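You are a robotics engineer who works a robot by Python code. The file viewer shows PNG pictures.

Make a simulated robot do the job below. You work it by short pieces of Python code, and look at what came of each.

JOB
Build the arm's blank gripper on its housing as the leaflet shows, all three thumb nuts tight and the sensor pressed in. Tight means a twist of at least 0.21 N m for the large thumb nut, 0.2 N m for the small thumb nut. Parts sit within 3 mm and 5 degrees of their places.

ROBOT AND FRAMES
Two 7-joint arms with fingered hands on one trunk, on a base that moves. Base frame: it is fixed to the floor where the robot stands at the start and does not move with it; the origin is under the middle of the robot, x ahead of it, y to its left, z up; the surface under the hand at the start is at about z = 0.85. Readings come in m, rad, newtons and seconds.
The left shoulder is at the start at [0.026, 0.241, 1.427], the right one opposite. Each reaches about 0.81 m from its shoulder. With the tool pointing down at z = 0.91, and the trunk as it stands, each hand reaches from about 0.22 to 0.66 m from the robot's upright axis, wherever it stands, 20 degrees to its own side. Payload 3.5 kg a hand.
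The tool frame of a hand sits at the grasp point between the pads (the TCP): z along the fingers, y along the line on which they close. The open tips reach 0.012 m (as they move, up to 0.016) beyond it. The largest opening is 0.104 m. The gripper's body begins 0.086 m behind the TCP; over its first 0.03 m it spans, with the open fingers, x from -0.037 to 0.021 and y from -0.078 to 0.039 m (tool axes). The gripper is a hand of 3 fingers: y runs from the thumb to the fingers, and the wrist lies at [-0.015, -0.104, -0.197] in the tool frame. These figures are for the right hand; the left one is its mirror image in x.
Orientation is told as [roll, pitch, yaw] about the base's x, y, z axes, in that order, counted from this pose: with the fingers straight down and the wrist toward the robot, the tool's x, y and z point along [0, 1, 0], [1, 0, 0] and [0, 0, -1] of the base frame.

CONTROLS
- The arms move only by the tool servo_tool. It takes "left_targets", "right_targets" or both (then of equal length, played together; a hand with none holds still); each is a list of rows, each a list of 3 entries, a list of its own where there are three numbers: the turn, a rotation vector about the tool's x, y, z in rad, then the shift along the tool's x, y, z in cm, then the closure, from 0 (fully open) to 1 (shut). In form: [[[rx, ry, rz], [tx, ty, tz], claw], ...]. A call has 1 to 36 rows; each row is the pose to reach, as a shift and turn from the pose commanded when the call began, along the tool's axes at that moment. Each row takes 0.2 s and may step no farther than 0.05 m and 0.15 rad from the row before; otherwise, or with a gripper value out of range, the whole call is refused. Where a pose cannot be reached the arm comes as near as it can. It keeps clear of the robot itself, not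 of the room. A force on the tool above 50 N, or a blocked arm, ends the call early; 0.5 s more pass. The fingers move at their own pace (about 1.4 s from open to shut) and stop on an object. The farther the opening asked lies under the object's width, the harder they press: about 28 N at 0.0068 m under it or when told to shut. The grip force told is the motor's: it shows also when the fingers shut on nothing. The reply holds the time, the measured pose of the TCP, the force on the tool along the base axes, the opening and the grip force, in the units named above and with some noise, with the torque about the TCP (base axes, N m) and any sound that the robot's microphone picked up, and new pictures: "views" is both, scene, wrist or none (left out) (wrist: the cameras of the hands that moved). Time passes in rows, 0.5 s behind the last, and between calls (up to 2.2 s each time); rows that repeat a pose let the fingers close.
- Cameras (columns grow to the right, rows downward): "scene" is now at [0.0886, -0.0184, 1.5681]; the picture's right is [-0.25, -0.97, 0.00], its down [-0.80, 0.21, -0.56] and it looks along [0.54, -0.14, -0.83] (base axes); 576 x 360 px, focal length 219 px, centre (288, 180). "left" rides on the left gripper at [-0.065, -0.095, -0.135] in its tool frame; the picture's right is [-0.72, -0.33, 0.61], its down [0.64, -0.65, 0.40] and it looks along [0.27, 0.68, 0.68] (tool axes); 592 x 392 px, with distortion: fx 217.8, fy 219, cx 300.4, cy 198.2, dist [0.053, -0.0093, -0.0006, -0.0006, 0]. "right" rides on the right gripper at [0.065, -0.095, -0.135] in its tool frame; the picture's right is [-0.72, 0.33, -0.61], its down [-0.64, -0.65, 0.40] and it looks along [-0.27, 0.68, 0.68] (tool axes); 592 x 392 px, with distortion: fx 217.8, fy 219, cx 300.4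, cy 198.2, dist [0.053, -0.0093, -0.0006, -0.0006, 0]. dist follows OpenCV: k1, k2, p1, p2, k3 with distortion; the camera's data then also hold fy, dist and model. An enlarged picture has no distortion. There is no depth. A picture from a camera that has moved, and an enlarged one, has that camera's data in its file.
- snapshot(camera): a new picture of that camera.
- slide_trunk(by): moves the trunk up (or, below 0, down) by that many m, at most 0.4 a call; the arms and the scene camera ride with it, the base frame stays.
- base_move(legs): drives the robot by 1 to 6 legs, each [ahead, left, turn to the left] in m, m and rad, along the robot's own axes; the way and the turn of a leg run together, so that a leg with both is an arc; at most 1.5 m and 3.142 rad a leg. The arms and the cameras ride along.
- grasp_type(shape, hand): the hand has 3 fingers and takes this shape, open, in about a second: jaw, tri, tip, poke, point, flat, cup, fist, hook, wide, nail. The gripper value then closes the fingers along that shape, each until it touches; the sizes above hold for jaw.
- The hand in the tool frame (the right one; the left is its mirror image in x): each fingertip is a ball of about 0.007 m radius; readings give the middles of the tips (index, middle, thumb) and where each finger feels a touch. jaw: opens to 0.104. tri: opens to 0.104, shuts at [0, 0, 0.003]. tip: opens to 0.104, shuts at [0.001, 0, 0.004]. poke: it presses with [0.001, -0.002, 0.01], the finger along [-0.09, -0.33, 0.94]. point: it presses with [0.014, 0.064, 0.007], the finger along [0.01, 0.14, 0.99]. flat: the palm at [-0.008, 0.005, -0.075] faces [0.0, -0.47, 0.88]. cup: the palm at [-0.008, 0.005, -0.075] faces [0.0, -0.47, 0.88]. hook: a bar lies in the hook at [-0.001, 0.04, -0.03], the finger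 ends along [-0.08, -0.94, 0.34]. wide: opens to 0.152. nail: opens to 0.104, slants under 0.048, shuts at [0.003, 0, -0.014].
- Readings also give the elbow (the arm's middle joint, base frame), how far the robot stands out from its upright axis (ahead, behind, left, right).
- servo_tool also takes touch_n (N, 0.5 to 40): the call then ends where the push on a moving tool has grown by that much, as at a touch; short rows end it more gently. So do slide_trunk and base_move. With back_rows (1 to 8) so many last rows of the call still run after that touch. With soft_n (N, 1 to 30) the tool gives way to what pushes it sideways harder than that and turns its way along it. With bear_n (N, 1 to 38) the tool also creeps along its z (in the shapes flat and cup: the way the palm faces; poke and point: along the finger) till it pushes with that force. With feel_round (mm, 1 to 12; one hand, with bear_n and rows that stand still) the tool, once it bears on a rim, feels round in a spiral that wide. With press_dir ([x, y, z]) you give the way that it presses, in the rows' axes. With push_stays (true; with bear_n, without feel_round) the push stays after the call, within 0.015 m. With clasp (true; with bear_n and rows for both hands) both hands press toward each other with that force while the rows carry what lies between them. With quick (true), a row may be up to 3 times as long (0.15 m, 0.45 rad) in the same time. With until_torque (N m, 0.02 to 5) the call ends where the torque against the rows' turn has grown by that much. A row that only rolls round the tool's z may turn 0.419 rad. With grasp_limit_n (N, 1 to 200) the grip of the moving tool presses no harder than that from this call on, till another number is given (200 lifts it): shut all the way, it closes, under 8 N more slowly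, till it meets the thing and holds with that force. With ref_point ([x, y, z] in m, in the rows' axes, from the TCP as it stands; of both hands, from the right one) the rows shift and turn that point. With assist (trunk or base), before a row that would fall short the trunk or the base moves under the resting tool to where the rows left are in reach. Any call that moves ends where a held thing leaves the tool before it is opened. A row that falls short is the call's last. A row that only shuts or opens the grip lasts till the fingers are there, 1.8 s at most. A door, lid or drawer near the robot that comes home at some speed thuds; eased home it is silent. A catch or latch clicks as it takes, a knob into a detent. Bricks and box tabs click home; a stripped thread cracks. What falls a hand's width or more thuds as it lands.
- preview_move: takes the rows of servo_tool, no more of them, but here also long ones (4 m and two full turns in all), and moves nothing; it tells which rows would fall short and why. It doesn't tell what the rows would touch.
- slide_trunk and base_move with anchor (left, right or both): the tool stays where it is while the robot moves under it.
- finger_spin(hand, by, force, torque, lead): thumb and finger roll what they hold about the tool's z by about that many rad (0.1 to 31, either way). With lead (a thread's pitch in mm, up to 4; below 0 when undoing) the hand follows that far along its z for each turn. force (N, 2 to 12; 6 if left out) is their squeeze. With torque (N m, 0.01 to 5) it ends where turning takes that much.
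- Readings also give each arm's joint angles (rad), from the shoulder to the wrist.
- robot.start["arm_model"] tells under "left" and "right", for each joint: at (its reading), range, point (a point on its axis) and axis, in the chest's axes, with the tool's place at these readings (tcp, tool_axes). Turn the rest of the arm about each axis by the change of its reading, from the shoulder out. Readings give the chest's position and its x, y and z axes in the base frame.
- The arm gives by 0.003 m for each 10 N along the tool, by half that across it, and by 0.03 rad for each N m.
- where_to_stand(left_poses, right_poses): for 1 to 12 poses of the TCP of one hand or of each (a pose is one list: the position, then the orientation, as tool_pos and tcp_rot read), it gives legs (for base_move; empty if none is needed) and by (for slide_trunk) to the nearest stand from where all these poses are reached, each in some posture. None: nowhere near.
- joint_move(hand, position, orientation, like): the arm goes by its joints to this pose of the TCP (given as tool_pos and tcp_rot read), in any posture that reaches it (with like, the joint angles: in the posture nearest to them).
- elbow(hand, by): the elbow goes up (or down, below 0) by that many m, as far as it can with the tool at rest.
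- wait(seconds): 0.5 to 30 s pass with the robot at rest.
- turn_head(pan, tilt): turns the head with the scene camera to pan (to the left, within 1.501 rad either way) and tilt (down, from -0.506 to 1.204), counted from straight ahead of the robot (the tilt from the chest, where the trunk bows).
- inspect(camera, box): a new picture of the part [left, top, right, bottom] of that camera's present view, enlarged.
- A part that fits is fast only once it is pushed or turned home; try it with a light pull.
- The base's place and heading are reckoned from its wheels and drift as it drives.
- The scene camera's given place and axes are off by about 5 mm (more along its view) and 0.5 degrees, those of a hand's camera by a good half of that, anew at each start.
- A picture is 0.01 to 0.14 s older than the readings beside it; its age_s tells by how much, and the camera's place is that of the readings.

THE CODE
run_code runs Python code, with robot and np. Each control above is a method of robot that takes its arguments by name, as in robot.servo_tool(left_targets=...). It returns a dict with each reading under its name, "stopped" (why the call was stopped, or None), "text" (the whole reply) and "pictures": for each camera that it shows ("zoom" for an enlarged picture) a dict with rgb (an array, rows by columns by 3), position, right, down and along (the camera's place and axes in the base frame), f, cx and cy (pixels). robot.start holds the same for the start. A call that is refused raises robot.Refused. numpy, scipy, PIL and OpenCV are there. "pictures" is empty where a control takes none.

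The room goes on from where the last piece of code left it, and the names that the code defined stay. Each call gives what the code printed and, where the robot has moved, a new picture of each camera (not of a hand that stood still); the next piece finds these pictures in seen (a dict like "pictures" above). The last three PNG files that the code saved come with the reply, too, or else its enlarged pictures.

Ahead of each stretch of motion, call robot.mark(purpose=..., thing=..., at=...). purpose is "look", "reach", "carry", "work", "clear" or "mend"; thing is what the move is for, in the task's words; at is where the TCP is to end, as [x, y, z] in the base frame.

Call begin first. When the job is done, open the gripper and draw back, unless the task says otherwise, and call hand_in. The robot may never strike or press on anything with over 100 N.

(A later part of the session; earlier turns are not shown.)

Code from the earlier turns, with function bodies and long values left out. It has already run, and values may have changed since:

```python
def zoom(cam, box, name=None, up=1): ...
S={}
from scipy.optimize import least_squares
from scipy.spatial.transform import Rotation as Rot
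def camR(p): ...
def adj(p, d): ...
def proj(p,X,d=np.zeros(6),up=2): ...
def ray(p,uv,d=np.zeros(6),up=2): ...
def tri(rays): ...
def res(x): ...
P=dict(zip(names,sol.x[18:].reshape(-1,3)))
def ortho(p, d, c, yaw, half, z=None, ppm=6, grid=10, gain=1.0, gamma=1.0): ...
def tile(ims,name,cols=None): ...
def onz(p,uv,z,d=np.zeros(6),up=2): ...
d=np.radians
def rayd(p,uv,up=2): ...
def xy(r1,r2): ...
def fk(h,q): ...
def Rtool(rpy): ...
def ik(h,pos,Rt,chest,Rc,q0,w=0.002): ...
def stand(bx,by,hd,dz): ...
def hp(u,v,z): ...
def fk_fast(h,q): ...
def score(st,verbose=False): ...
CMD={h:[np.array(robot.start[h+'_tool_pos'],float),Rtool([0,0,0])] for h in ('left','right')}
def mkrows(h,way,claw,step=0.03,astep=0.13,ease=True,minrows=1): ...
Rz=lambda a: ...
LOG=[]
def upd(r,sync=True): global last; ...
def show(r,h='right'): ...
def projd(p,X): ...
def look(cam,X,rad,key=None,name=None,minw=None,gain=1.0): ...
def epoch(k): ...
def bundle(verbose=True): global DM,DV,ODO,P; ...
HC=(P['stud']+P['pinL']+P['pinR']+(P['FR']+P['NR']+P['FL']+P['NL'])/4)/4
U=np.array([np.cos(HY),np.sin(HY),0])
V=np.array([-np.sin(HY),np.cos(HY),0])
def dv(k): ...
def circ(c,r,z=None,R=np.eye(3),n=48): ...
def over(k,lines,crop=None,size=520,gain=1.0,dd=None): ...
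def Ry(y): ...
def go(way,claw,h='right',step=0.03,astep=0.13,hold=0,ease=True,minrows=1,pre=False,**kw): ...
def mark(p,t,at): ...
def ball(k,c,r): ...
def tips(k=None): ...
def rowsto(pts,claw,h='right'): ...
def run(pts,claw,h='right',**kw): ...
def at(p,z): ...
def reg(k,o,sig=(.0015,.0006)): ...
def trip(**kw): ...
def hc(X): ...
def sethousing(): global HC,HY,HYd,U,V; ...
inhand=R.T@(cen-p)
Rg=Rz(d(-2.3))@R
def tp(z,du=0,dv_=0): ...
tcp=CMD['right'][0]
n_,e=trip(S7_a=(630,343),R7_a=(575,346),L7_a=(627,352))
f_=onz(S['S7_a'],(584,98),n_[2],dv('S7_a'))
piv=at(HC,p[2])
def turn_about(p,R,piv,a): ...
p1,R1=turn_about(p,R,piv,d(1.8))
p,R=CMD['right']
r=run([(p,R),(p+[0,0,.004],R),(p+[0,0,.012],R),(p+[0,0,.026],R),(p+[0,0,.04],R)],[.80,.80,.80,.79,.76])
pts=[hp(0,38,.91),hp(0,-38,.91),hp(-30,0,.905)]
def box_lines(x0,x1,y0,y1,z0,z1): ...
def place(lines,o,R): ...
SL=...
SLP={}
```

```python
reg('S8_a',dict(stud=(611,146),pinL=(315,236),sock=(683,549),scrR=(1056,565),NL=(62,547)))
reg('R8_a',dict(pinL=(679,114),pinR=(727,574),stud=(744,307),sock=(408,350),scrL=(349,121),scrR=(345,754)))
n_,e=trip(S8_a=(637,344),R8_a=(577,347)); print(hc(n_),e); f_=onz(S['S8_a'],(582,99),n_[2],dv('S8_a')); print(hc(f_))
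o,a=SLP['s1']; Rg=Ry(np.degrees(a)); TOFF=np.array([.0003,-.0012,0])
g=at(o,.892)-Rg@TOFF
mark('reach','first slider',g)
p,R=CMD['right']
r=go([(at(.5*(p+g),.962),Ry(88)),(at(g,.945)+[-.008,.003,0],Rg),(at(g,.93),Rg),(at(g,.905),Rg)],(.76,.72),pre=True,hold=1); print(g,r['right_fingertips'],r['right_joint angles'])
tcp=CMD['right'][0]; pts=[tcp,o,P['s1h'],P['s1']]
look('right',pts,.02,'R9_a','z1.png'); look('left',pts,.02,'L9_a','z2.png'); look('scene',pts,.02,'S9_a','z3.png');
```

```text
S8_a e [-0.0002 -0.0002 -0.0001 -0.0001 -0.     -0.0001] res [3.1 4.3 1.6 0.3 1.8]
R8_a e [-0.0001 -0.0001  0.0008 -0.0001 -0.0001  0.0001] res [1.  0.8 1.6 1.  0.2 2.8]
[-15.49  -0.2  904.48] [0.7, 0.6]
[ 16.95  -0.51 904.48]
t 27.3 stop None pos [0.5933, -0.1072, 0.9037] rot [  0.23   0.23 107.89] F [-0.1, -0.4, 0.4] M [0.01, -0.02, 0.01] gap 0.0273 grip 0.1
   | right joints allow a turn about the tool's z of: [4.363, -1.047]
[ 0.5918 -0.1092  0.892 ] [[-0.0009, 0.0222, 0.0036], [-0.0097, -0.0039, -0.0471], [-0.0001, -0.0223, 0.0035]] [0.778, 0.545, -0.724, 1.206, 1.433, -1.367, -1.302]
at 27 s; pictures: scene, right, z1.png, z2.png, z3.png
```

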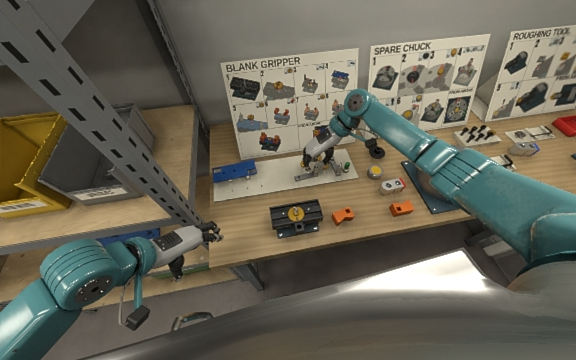

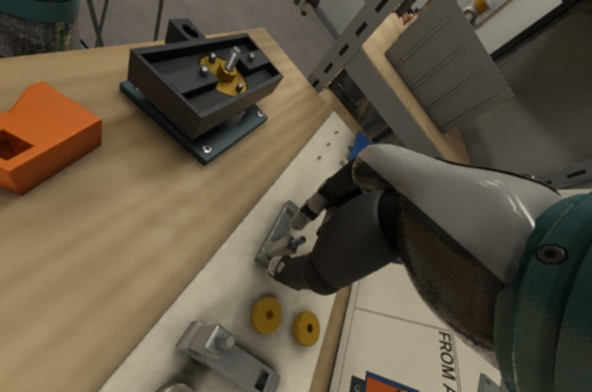

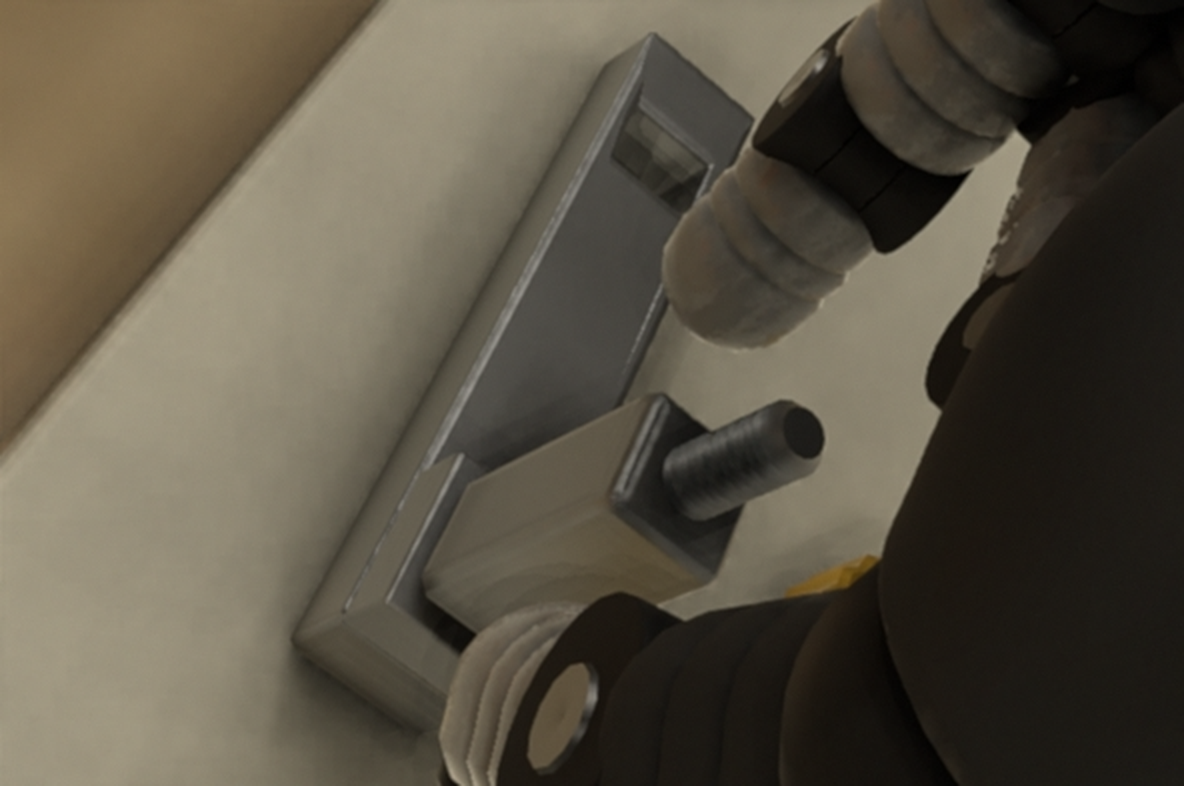

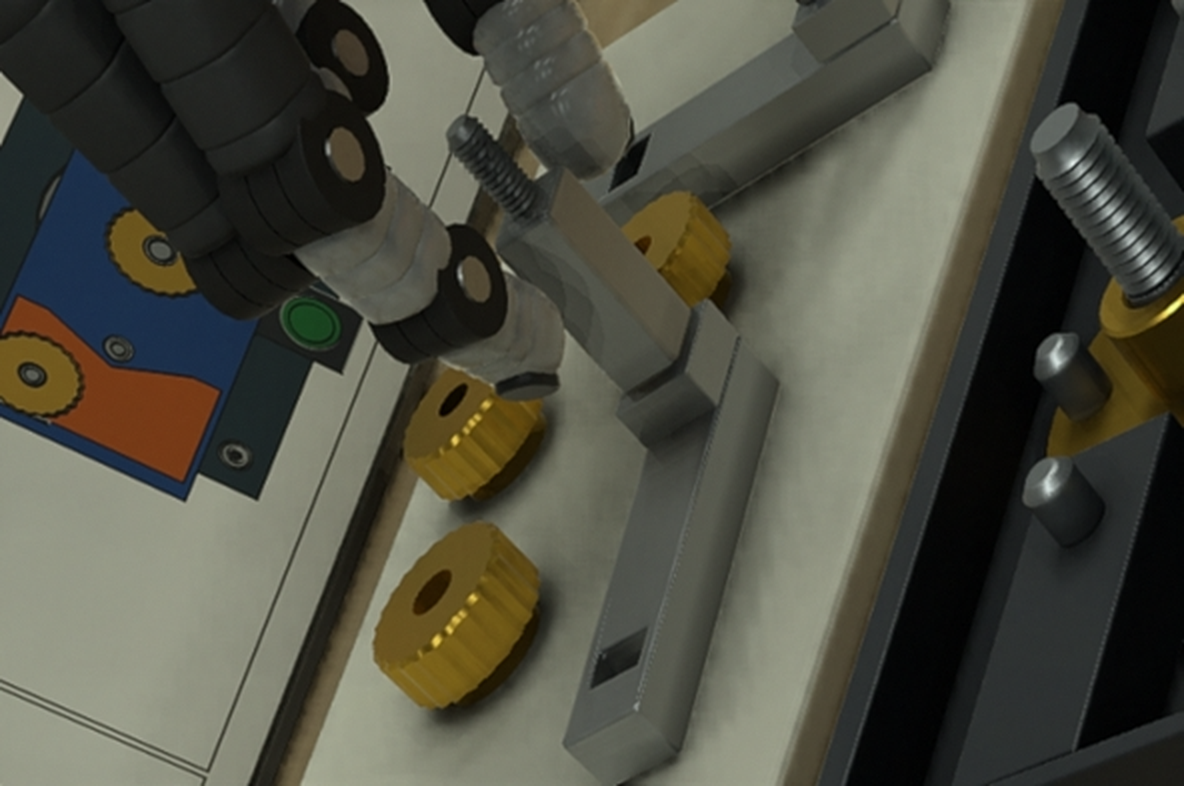

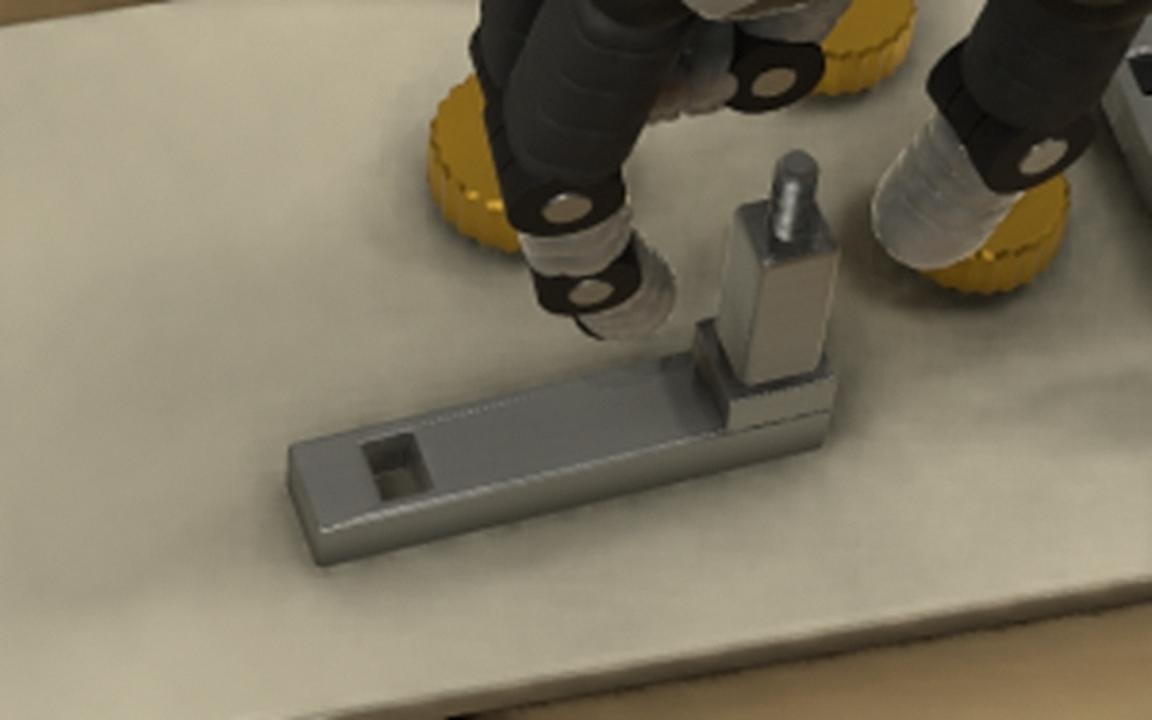

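```python
print(proj(S['R9_a'],np.array([P['s1'],P['s1h']]),dv('R9_a')),'seen (803,431),(661,152)')
print(onz(S['R9_a'],(803,431),P['s1'][2],dv('R9_a'))-P['s1'])
TOFF=np.array([.0,-.0010,0]); g=at(o,.892)-Rg@TOFF
r=run([(at(g,.898),Rg),(at(g,.893),Rg),(g,Rg)],[.75,.78,.79]); print('err',(CMD['right'][0]-g)*1000, Rg.T@(CMD['right'][0]-g)*1000,r['right_fingertips'])
```

```text
[[789.0692 410.0974]
 [657.3368 148.847 ]] seen (803,431),(661,152)
[ 0.0018 -0.0001  0.    ]
t 28.6 stop None pos [0.5913, -0.1097, 0.8929] rot [ -0.06  -0.29 107.89] F [0.0, -0.3, 0.0] M [0.0, 0.0, -0.02] gap 0.0224 grip 0.2
   | right_touch: [-, [-0.0046, 0.0043, -0.0263], -]
   | right joints allow a turn about the tool's z of: [4.363, -1.047]
err [-0.3117 -0.2448  0.9   ] [ 0.3717 -0.1376 -0.9   ] [[0.0017, 0.0191, 0.0042], [-0.0093, -0.0041, -0.0485], [0.0002, -0.0199, 0.0034]]
at 29 s; pictures: scene, right
```

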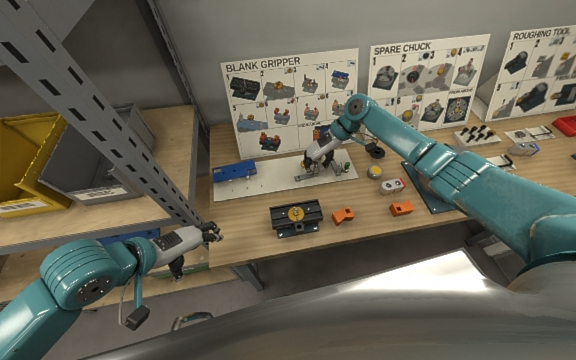

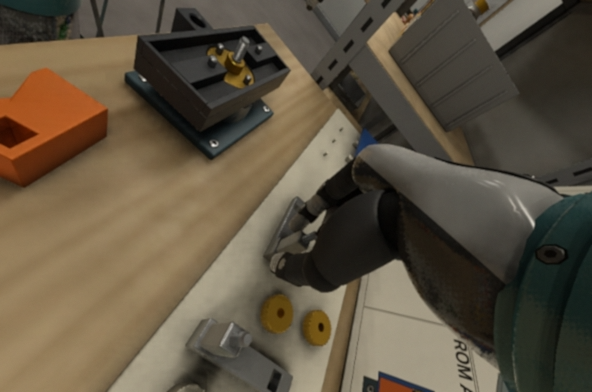

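```python
tcp=CMD['right'][0]; pts=[tcp,o,P['s1h'],P['s1']]
look('right',pts,.02,'R10_a','z1.png',gain=1.3); look('left',pts,.02,'L10_a',None); look('scene',pts,.02,'S10_a','z2.png');
T=tips('R10_a')
tile([over(k,place(SL,SLP['s1'][0],Rz(SLP['s1'][1]))+[ball(k,T[0],7),ball(k,T[2],7)],size=500,gain=1.3) for k in ['S10_a','L10_a','R10_a']],'z3.png',3)
```

```text
at 29 s; pictures: z1.png, z2.png, z3.png
```

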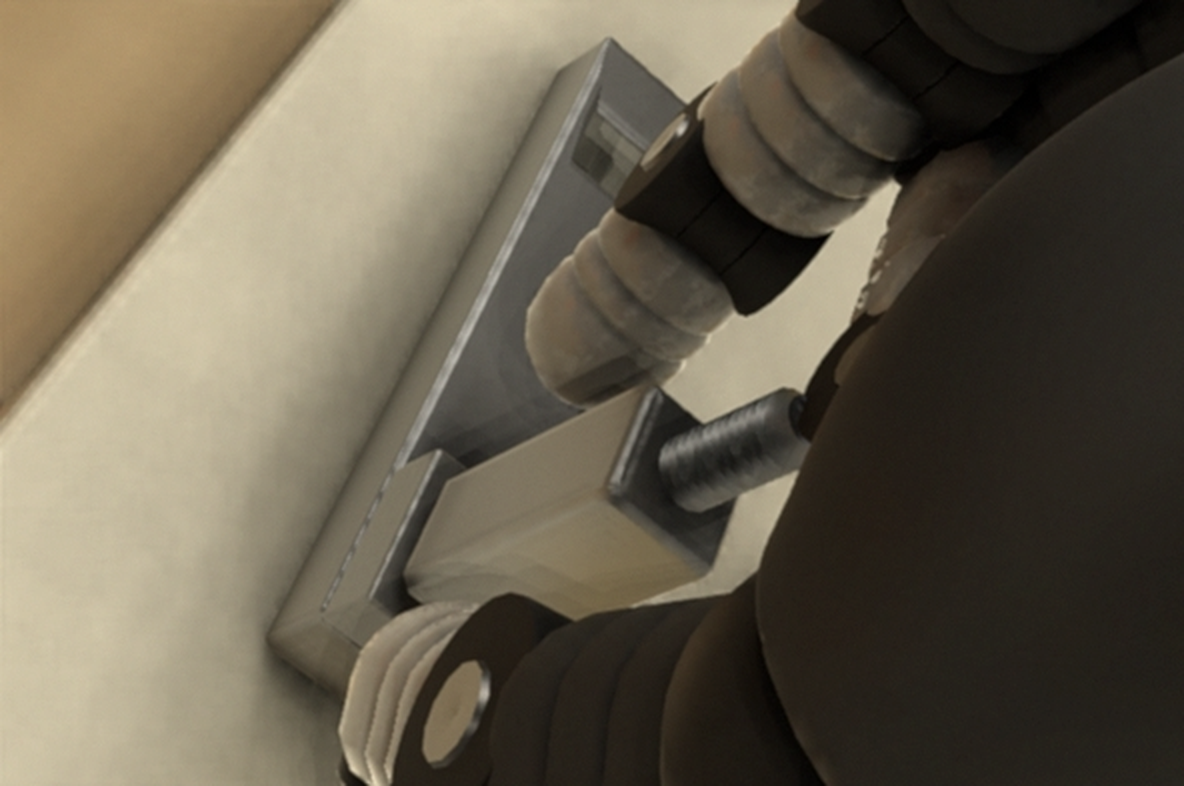

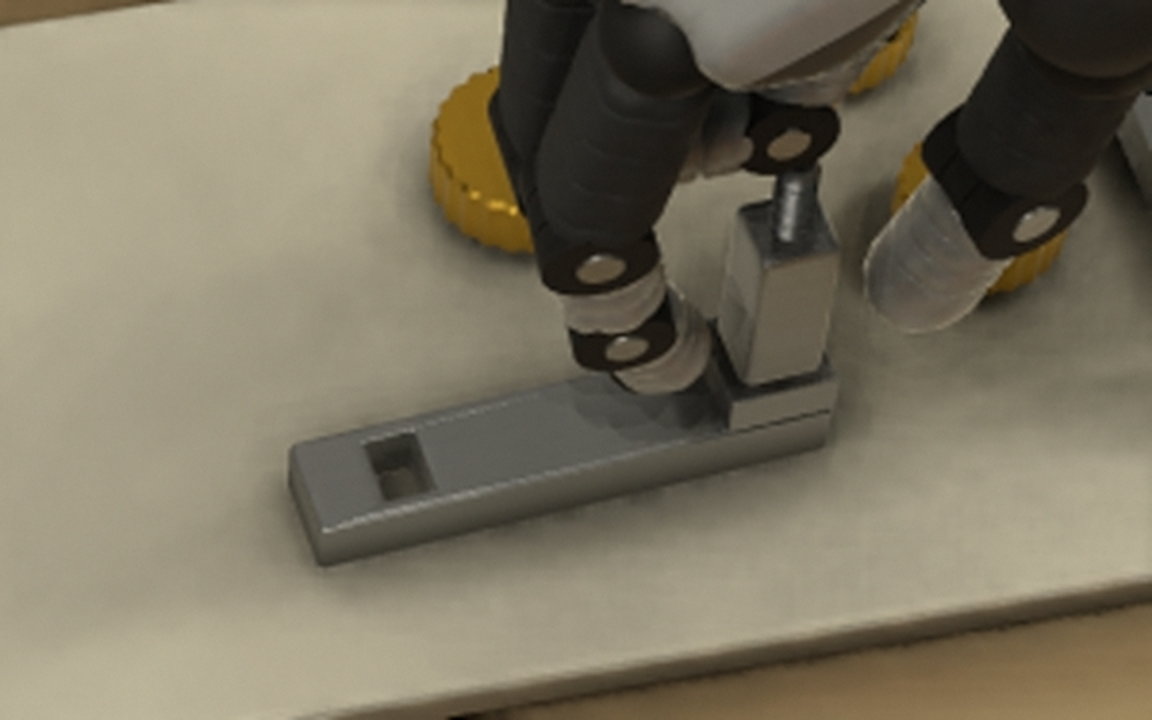

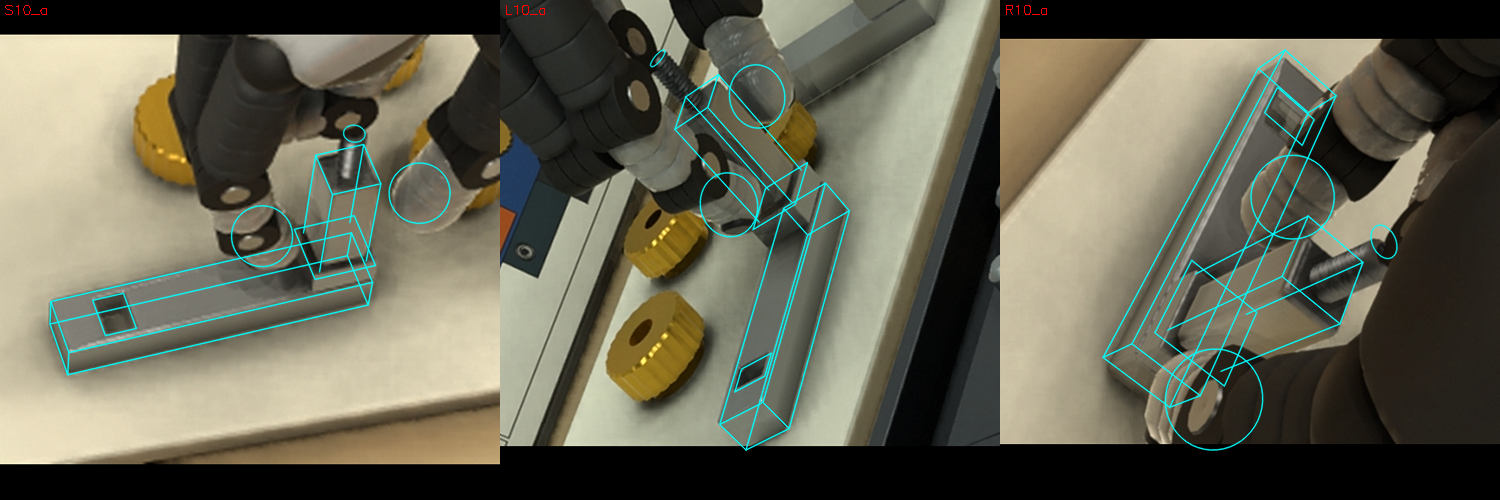

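```python
def fitpose(views,o0,R0_,tilt=.0001,zs=1.0,verbose=True):
    def pose(x): return o0+x[:3],Rot.from_rotvec(x[3:]).as_matrix()@R0_
    def f(x):
        o_,R_=pose(x); r=[]
        for k,pp in views.items():
            M=np.array([m for m,uv in pp],float)/1000; uv=np.array([uv for m,uv in pp],float)
            r.append(((proj(S[k],o_+M@R_.T,dv(k))-uv)/2).ravel())
        return np.concatenate(r+[x[3:5]/tilt,[x[2]/zs]])
    s=least_squares(f,np.zeros(6),x_scale=.001,loss='soft_l1'); o_,R_=pose(s.x)
    if verbose: print('shift mm',s.x[:3]*1000,'rot deg',np.degrees(s.x[3:]),'res',np.round(2*np.linalg.norm(s.fun[:-3].reshape(-1,2),axis=1),1))
    return o_,R_
o_,R_=fitpose({'R10_a':[((-7.6,7.5,0),(268,641)),((67.4,7.5,9.5),(610,37)),((67.4,7.5,0),(557,71)),((7.5,7.5,16.5),(441,449)),((-7.5,7.5,16.5),(370,598)),((-5.8,5.8,47),(607,492)),((5.8,5.8,47),(650,383)),((-5.8,-5.8,47),(712,580))]},o,Rz(a),tilt=.005,zs=.001)
p,R=CMD['right']; print(R.T@(o_+R_@[0,0,.035]-p)*1000)
```

```text
shift mm [ 2.4785  1.6043 -3.168 ] rot deg [ 0.6871 -0.0873  1.1541] res [1.1 1.4 1.1 7.9 4.1 1.7 9.5 5.9]
[-3.043  -0.4995  3.4711]
at 29 s; pictures: none, as the robot has not moved
```

```python
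p,R=CMD['right']; p1=p+R@np.array([-.0019,0,-.004])
r=run([(p1,R),(p1,R),(p1,R),(p1,R)],[.79,.82,1.0,1.0],grasp_limit_n=18); print(r['right_fingertips'])
tcp=CMD['right'][0]; pts=[tcp,o,P['s1h'],P['s1']]
look('right',pts,.02,'R11_a','z1.png',gain=1.3); look('left',pts,.02,'L11_a',None); look('scene',pts,.02,'S11_a','z2.png');
tile([over(k,place(SL,SLP['s1'][0],Rz(SLP['s1'][1])),size=600,gain=1.3) for k in ['S11_a','L11_a']],'z3.png',2)
```

```text
t 30.7 stop None pos [0.5927, -0.1093, 0.8966] rot [ -0.06  -0.4  107.89] F [-0.3, 0.0, -0.4] M [0.04, 0.02, 0.0] gap 0.0112 grip 17.9
   | right_touch: [[0.0058, 0.0045, 0.0025], -, [0.0, -0.0061, 0.0009]]
   | right joints allow a turn about the tool's z of: [4.363, -1.047]
[[0.0092, 0.0079, 0.0032], [-0.0093, -0.0036, -0.0554], [-0.0033, -0.01, 0.0013]]
at 31 s; pictures: scene, right, z1.png, z2.png, z3.png
```

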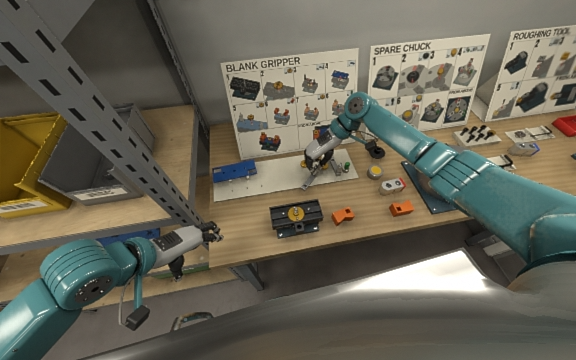

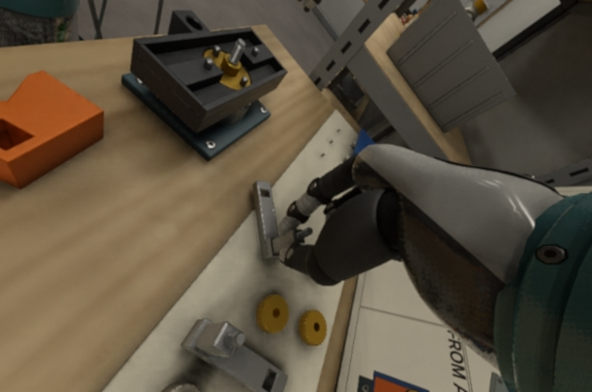

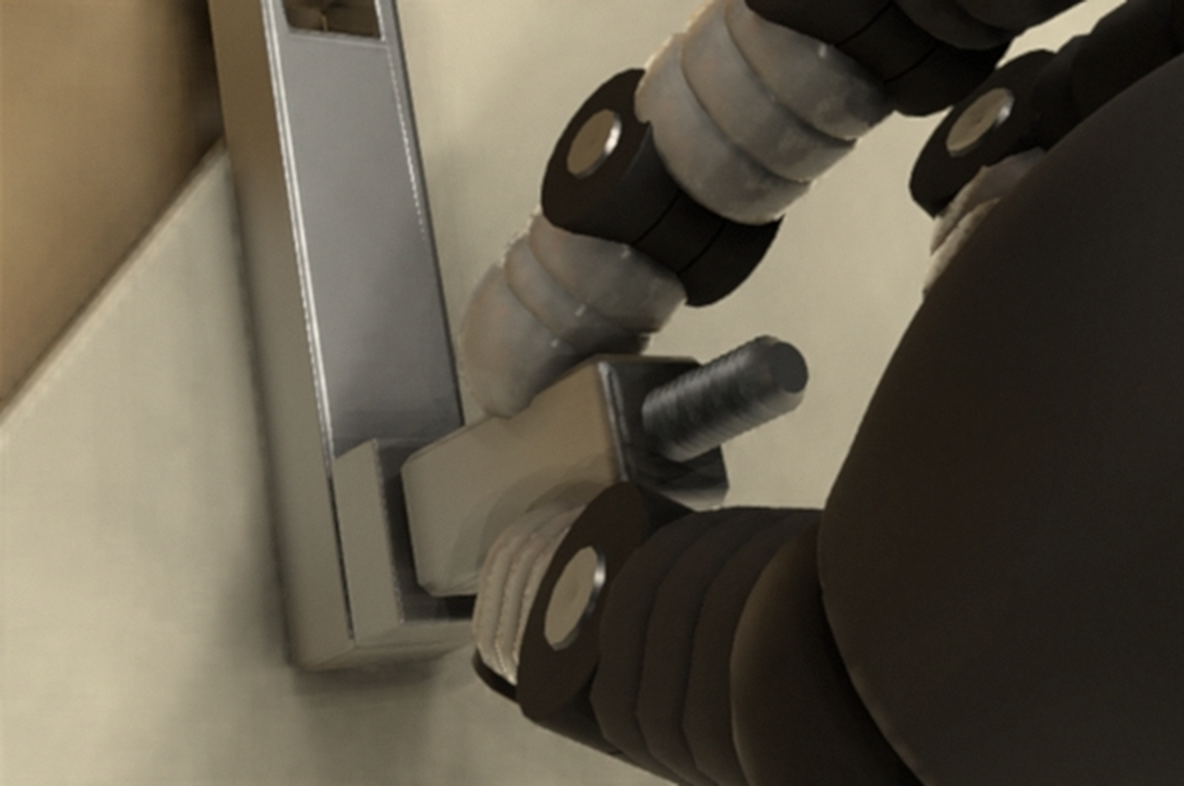

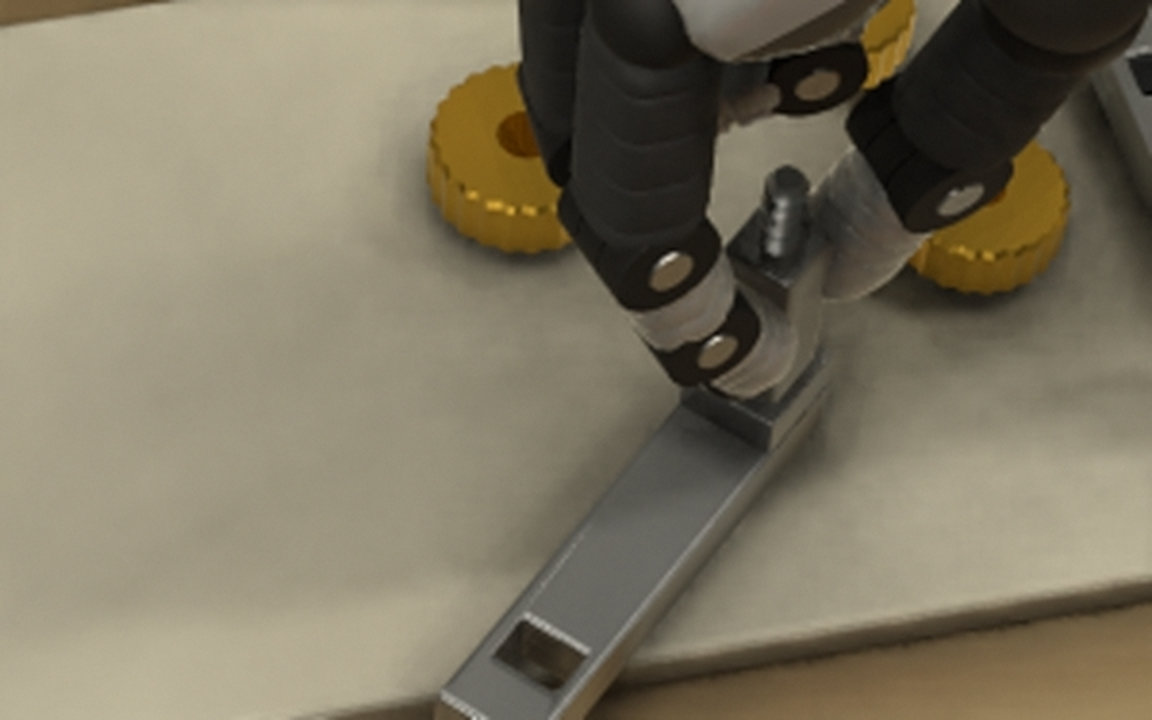

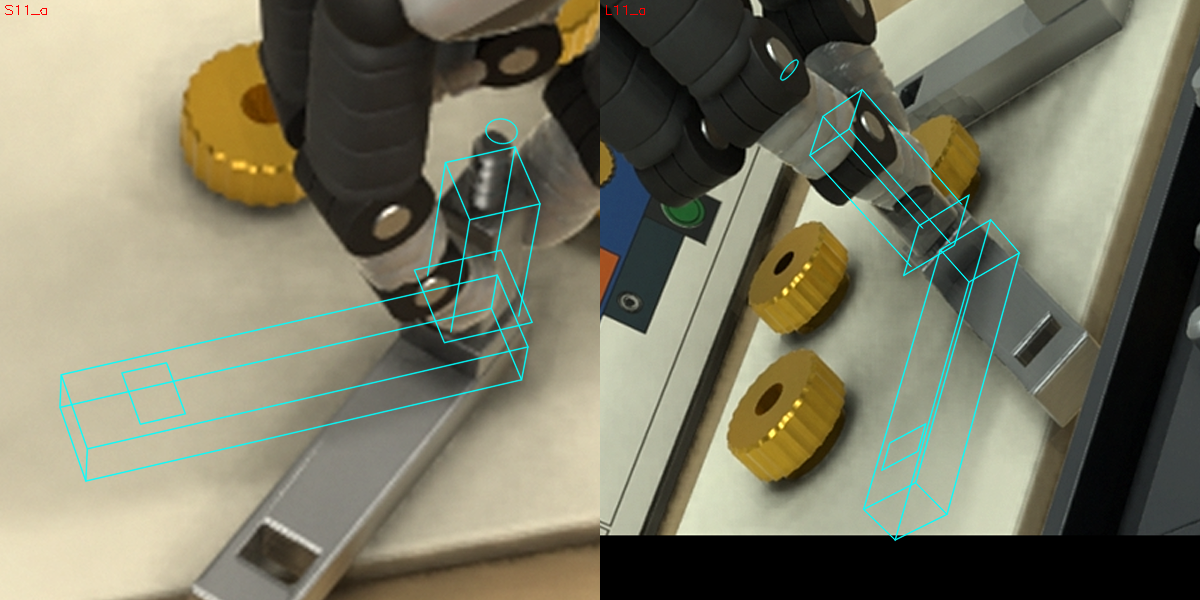

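```python
mark('mend','first slider, pinch gone askew',CMD['right'][0])
p,R=CMD['right']
r=run([(p,R)]*4,1.0,grasp_limit_n=7); print(r['right_fingertips'])
tcp=CMD['right'][0]; pts=[tcp,o,P['s1h'],P['s1'],o+[-.055,.03,0]]
look('right',pts,.02,'R12_a','z1.png',gain=1.3); look('left',pts,.02,'L12_a','z3.png'); look('scene',pts,.02,'S12_a','z2.png');
```

```text
t 32.0 stop None pos [0.5927, -0.1095, 0.8968] rot [ -0.06  -0.29 107.89] F [-0.1, -0.2, -0.2] M [0.01, -0.02, 0.0] gap 0.0116 grip 7.2
   | right_touch: [[0.002, 0.0058, 0.0031], -, [0.003, -0.0062, 0.0029]]
   | right joints allow a turn about the tool's z of: [4.363, -1.047]
[[0.0015, 0.0111, 0.0027], [-0.0084, -0.0033, -0.058], [0.0038, -0.0105, 0.0033]]
at 32 s; pictures: scene, z1.png, z3.png, z2.png
```

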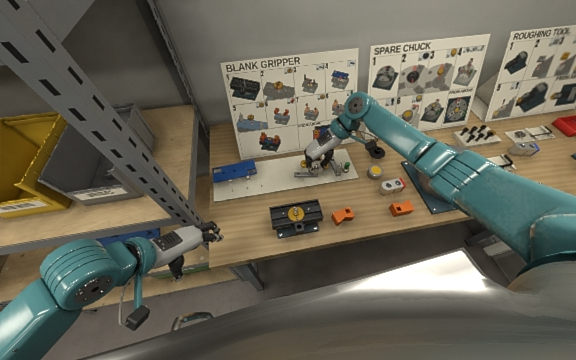

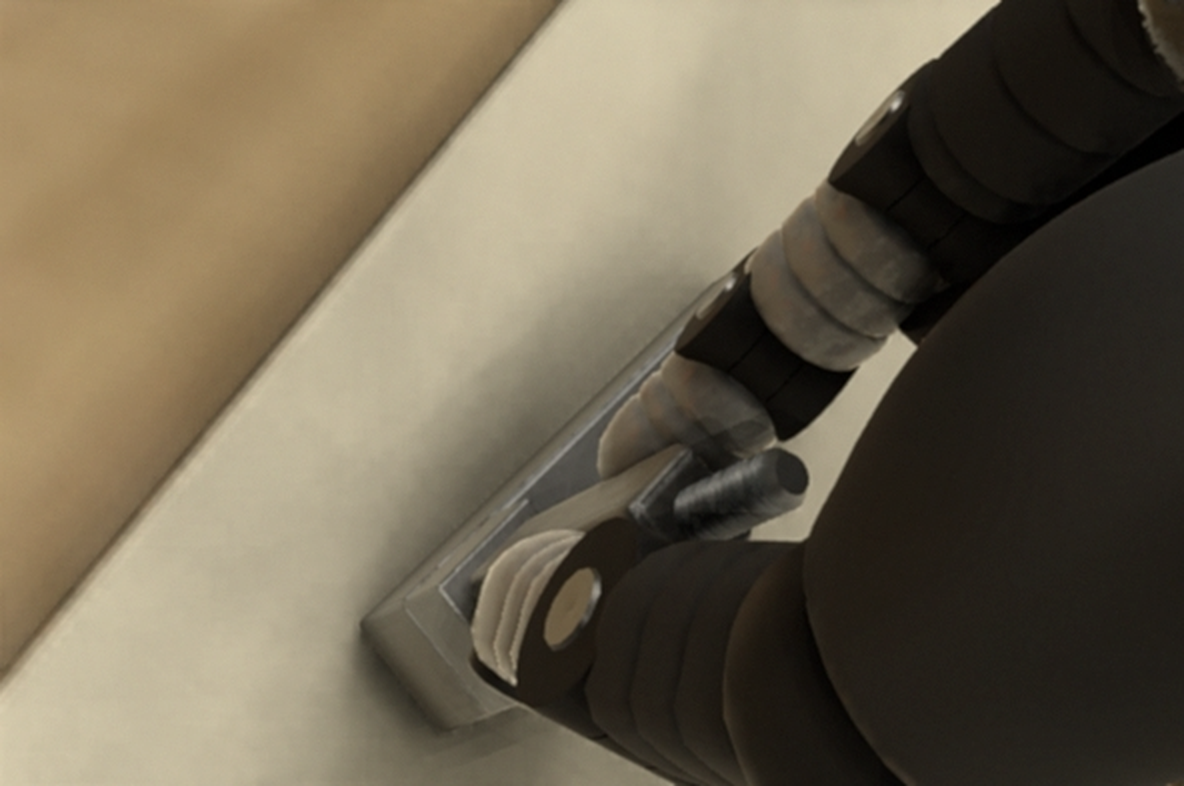

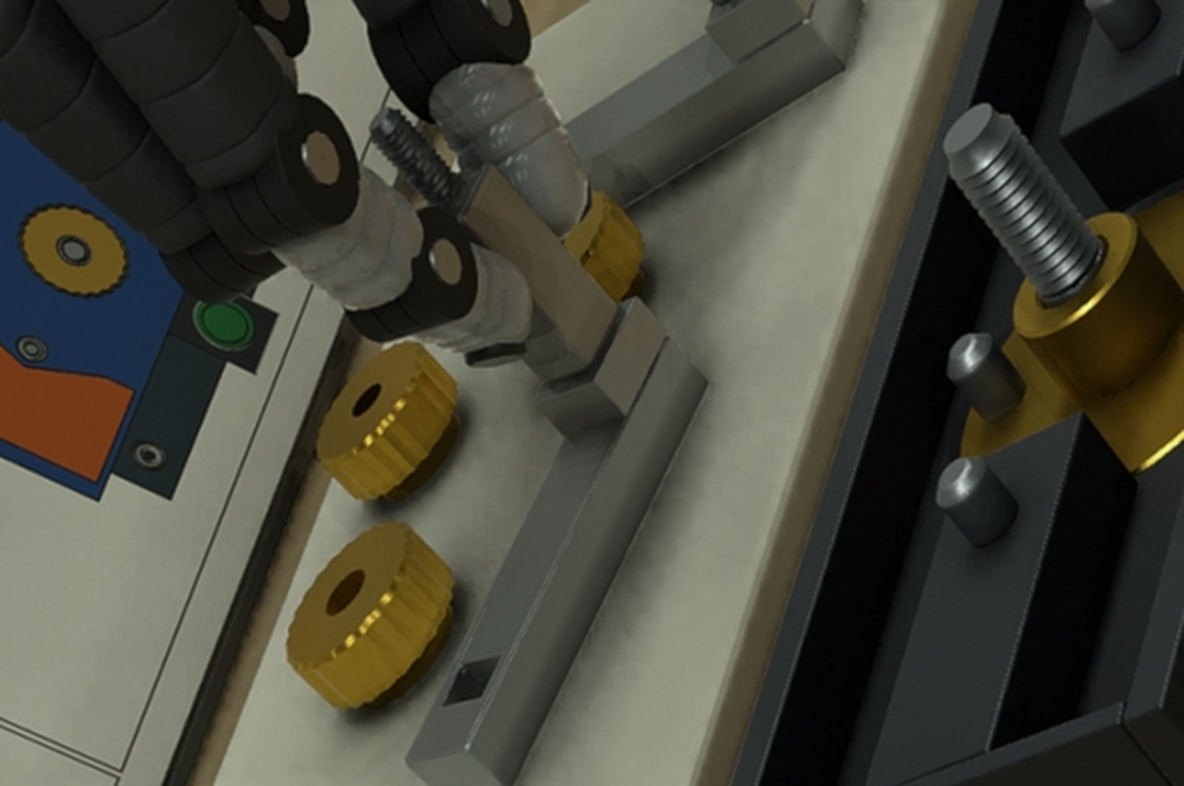

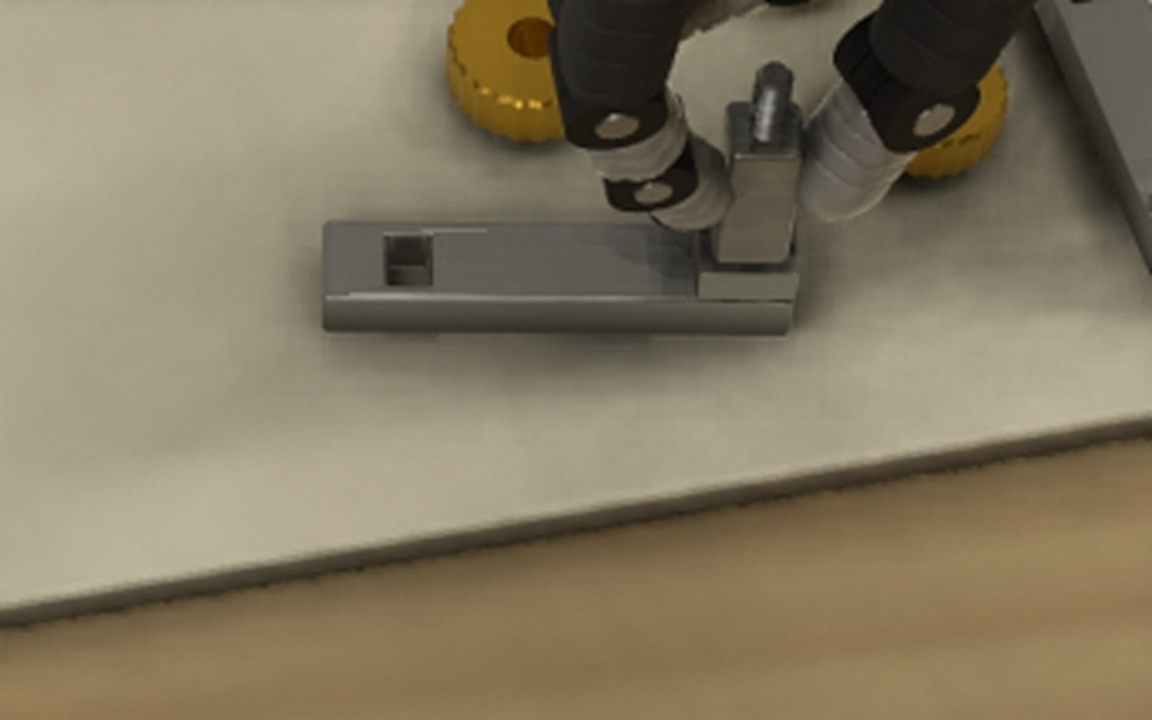

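```python
reg('L12_a',dict(stud=(970,127),pinL=(955,476),nutA=(367,400),nutL=(345,591)))
o_,R_=fitpose({'S12_a':[((0,0,60.3),(774,73)),((57.8,-5.2,9.5),(386,235)),((50.2,-5.2,9.5),(433,234)),((57.8,5.2,9.5),(387,286)),((50.2,5.2,9.5),(433,286)),((67.4,-7.5,9.5),(324,221)),((67.4,7.5,9.5),(324,297)),((67.4,7.5,0),(324,332)),((-7.6,7.5,0),(790,335))],
 'L12_a':[((0,0,60.3),(385,120)),((-7.6,7.5,0),(708,381)),((67.4,-7.5,9.5),(406,760)),((67.4,7.5,9.5),(468,747)),((54,0,9.5),(472,681)),((7.5,-7.5,16.5),(538,398)),((-7.5,7.5,16.5),(636,297))]},o,Rz(a),tilt=1)
print(o_,np.degrees(Rot.from_matrix(R_).as_euler('xyz')))
p,R=CMD['right']; print(R.T@(o_+R_@[0,0,.036]-p)*1000)
tile([over(k,place(SL,o_,R_),size=500,gain=1.3) for k in ['S12_a','L12_a','R12_a']],'z3.png',3)
```

```text
L12_a e [ 0.0005 -0.     -0.0003  0.0001  0.      0.0001] res [2.9 3.  1.9 1. ]
shift mm [-1.8913 -0.8227  1.2223] rot deg [ -0.4311  -0.6573 -16.3652] res [0.5 1.4 0.7 1.3 1.  2.5 2.4 2.1 2.7 7.4 1.9 0.7 1.5 1.9 3.6 3. ]
[ 0.59   -0.1112  0.8588] [-0.5738  0.5333 91.4574]
[ 3.3286 -0.4117  1.9757]
at 32 s; pictures: z3.png
```

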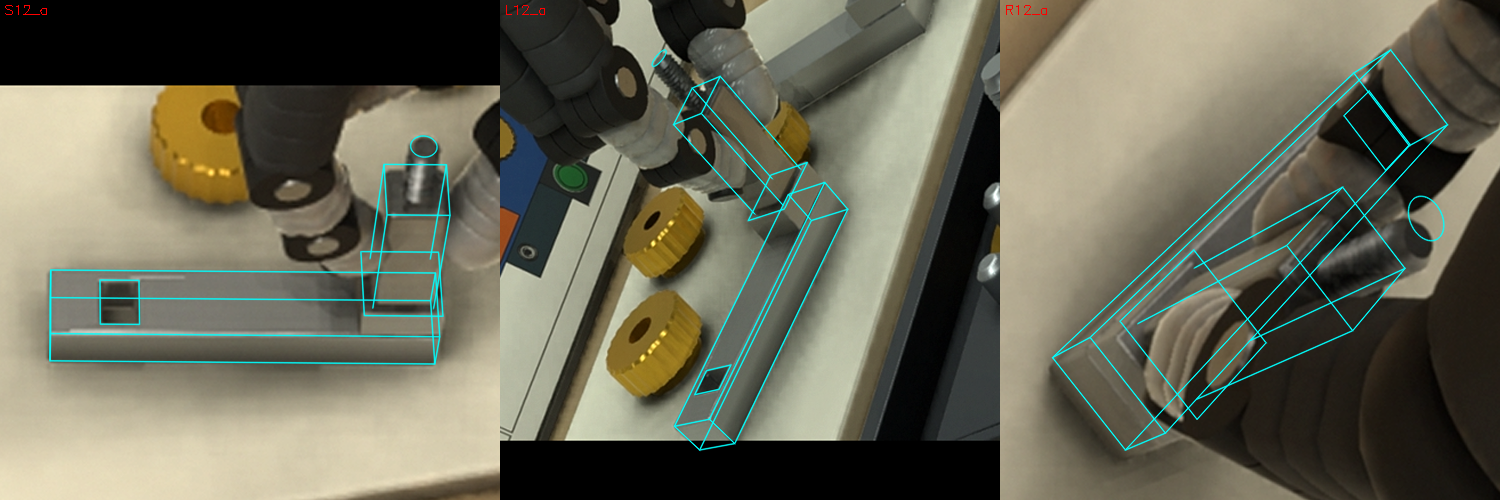

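```python
p,R=CMD['right']; piv=p+R@np.array([.002,-.0006,0])
Rn=Rz(d(-16.4))@R; pn=piv-Rn@np.array([.0006,-.001,0])
r=run([(p,R),(.5*(p+pn),Rz(d(-6))@R),(pn,Rz(d(-12))@R),(pn,Rn),(pn,Rn)],.80); print(r['right_fingertips'])
tcp=CMD['right'][0]; pts=[tcp,o_,o_+R_@[.06,0,0],o_+[0,0,.06]]
look('right',pts,.02,'R13_a','z1.png',gain=1.3); look('left',pts,.02,'L13_a'); look('scene',pts,.02,'S13_a','z2.png');
T=tips('R13_a')
tile([over(k,place(SL,o_,R_)+[ball(k,T[0],7),ball(k,T[2],7)],size=500,gain=1.3) for k in ['S13_a','L13_a','R13_a']],'z3.png',3)
```

```text
t 33.8 stop None pos [0.5923, -0.111, 0.8982] rot [-0.4   0.06 91.56] F [-0.3, 0.4, -0.2] M [-0.01, 0.0, -0.03] gap 0.0236 grip 0.1
   | right joints allow a turn about the tool's z of: [4.014, -1.396]
[[0.0002, 0.0166, 0.0031], [-0.0089, -0.0042, -0.048], [-0.0007, -0.0182, 0.0026]]
at 34 s; pictures: scene, right, z1.png, z2.png, z3.png
```

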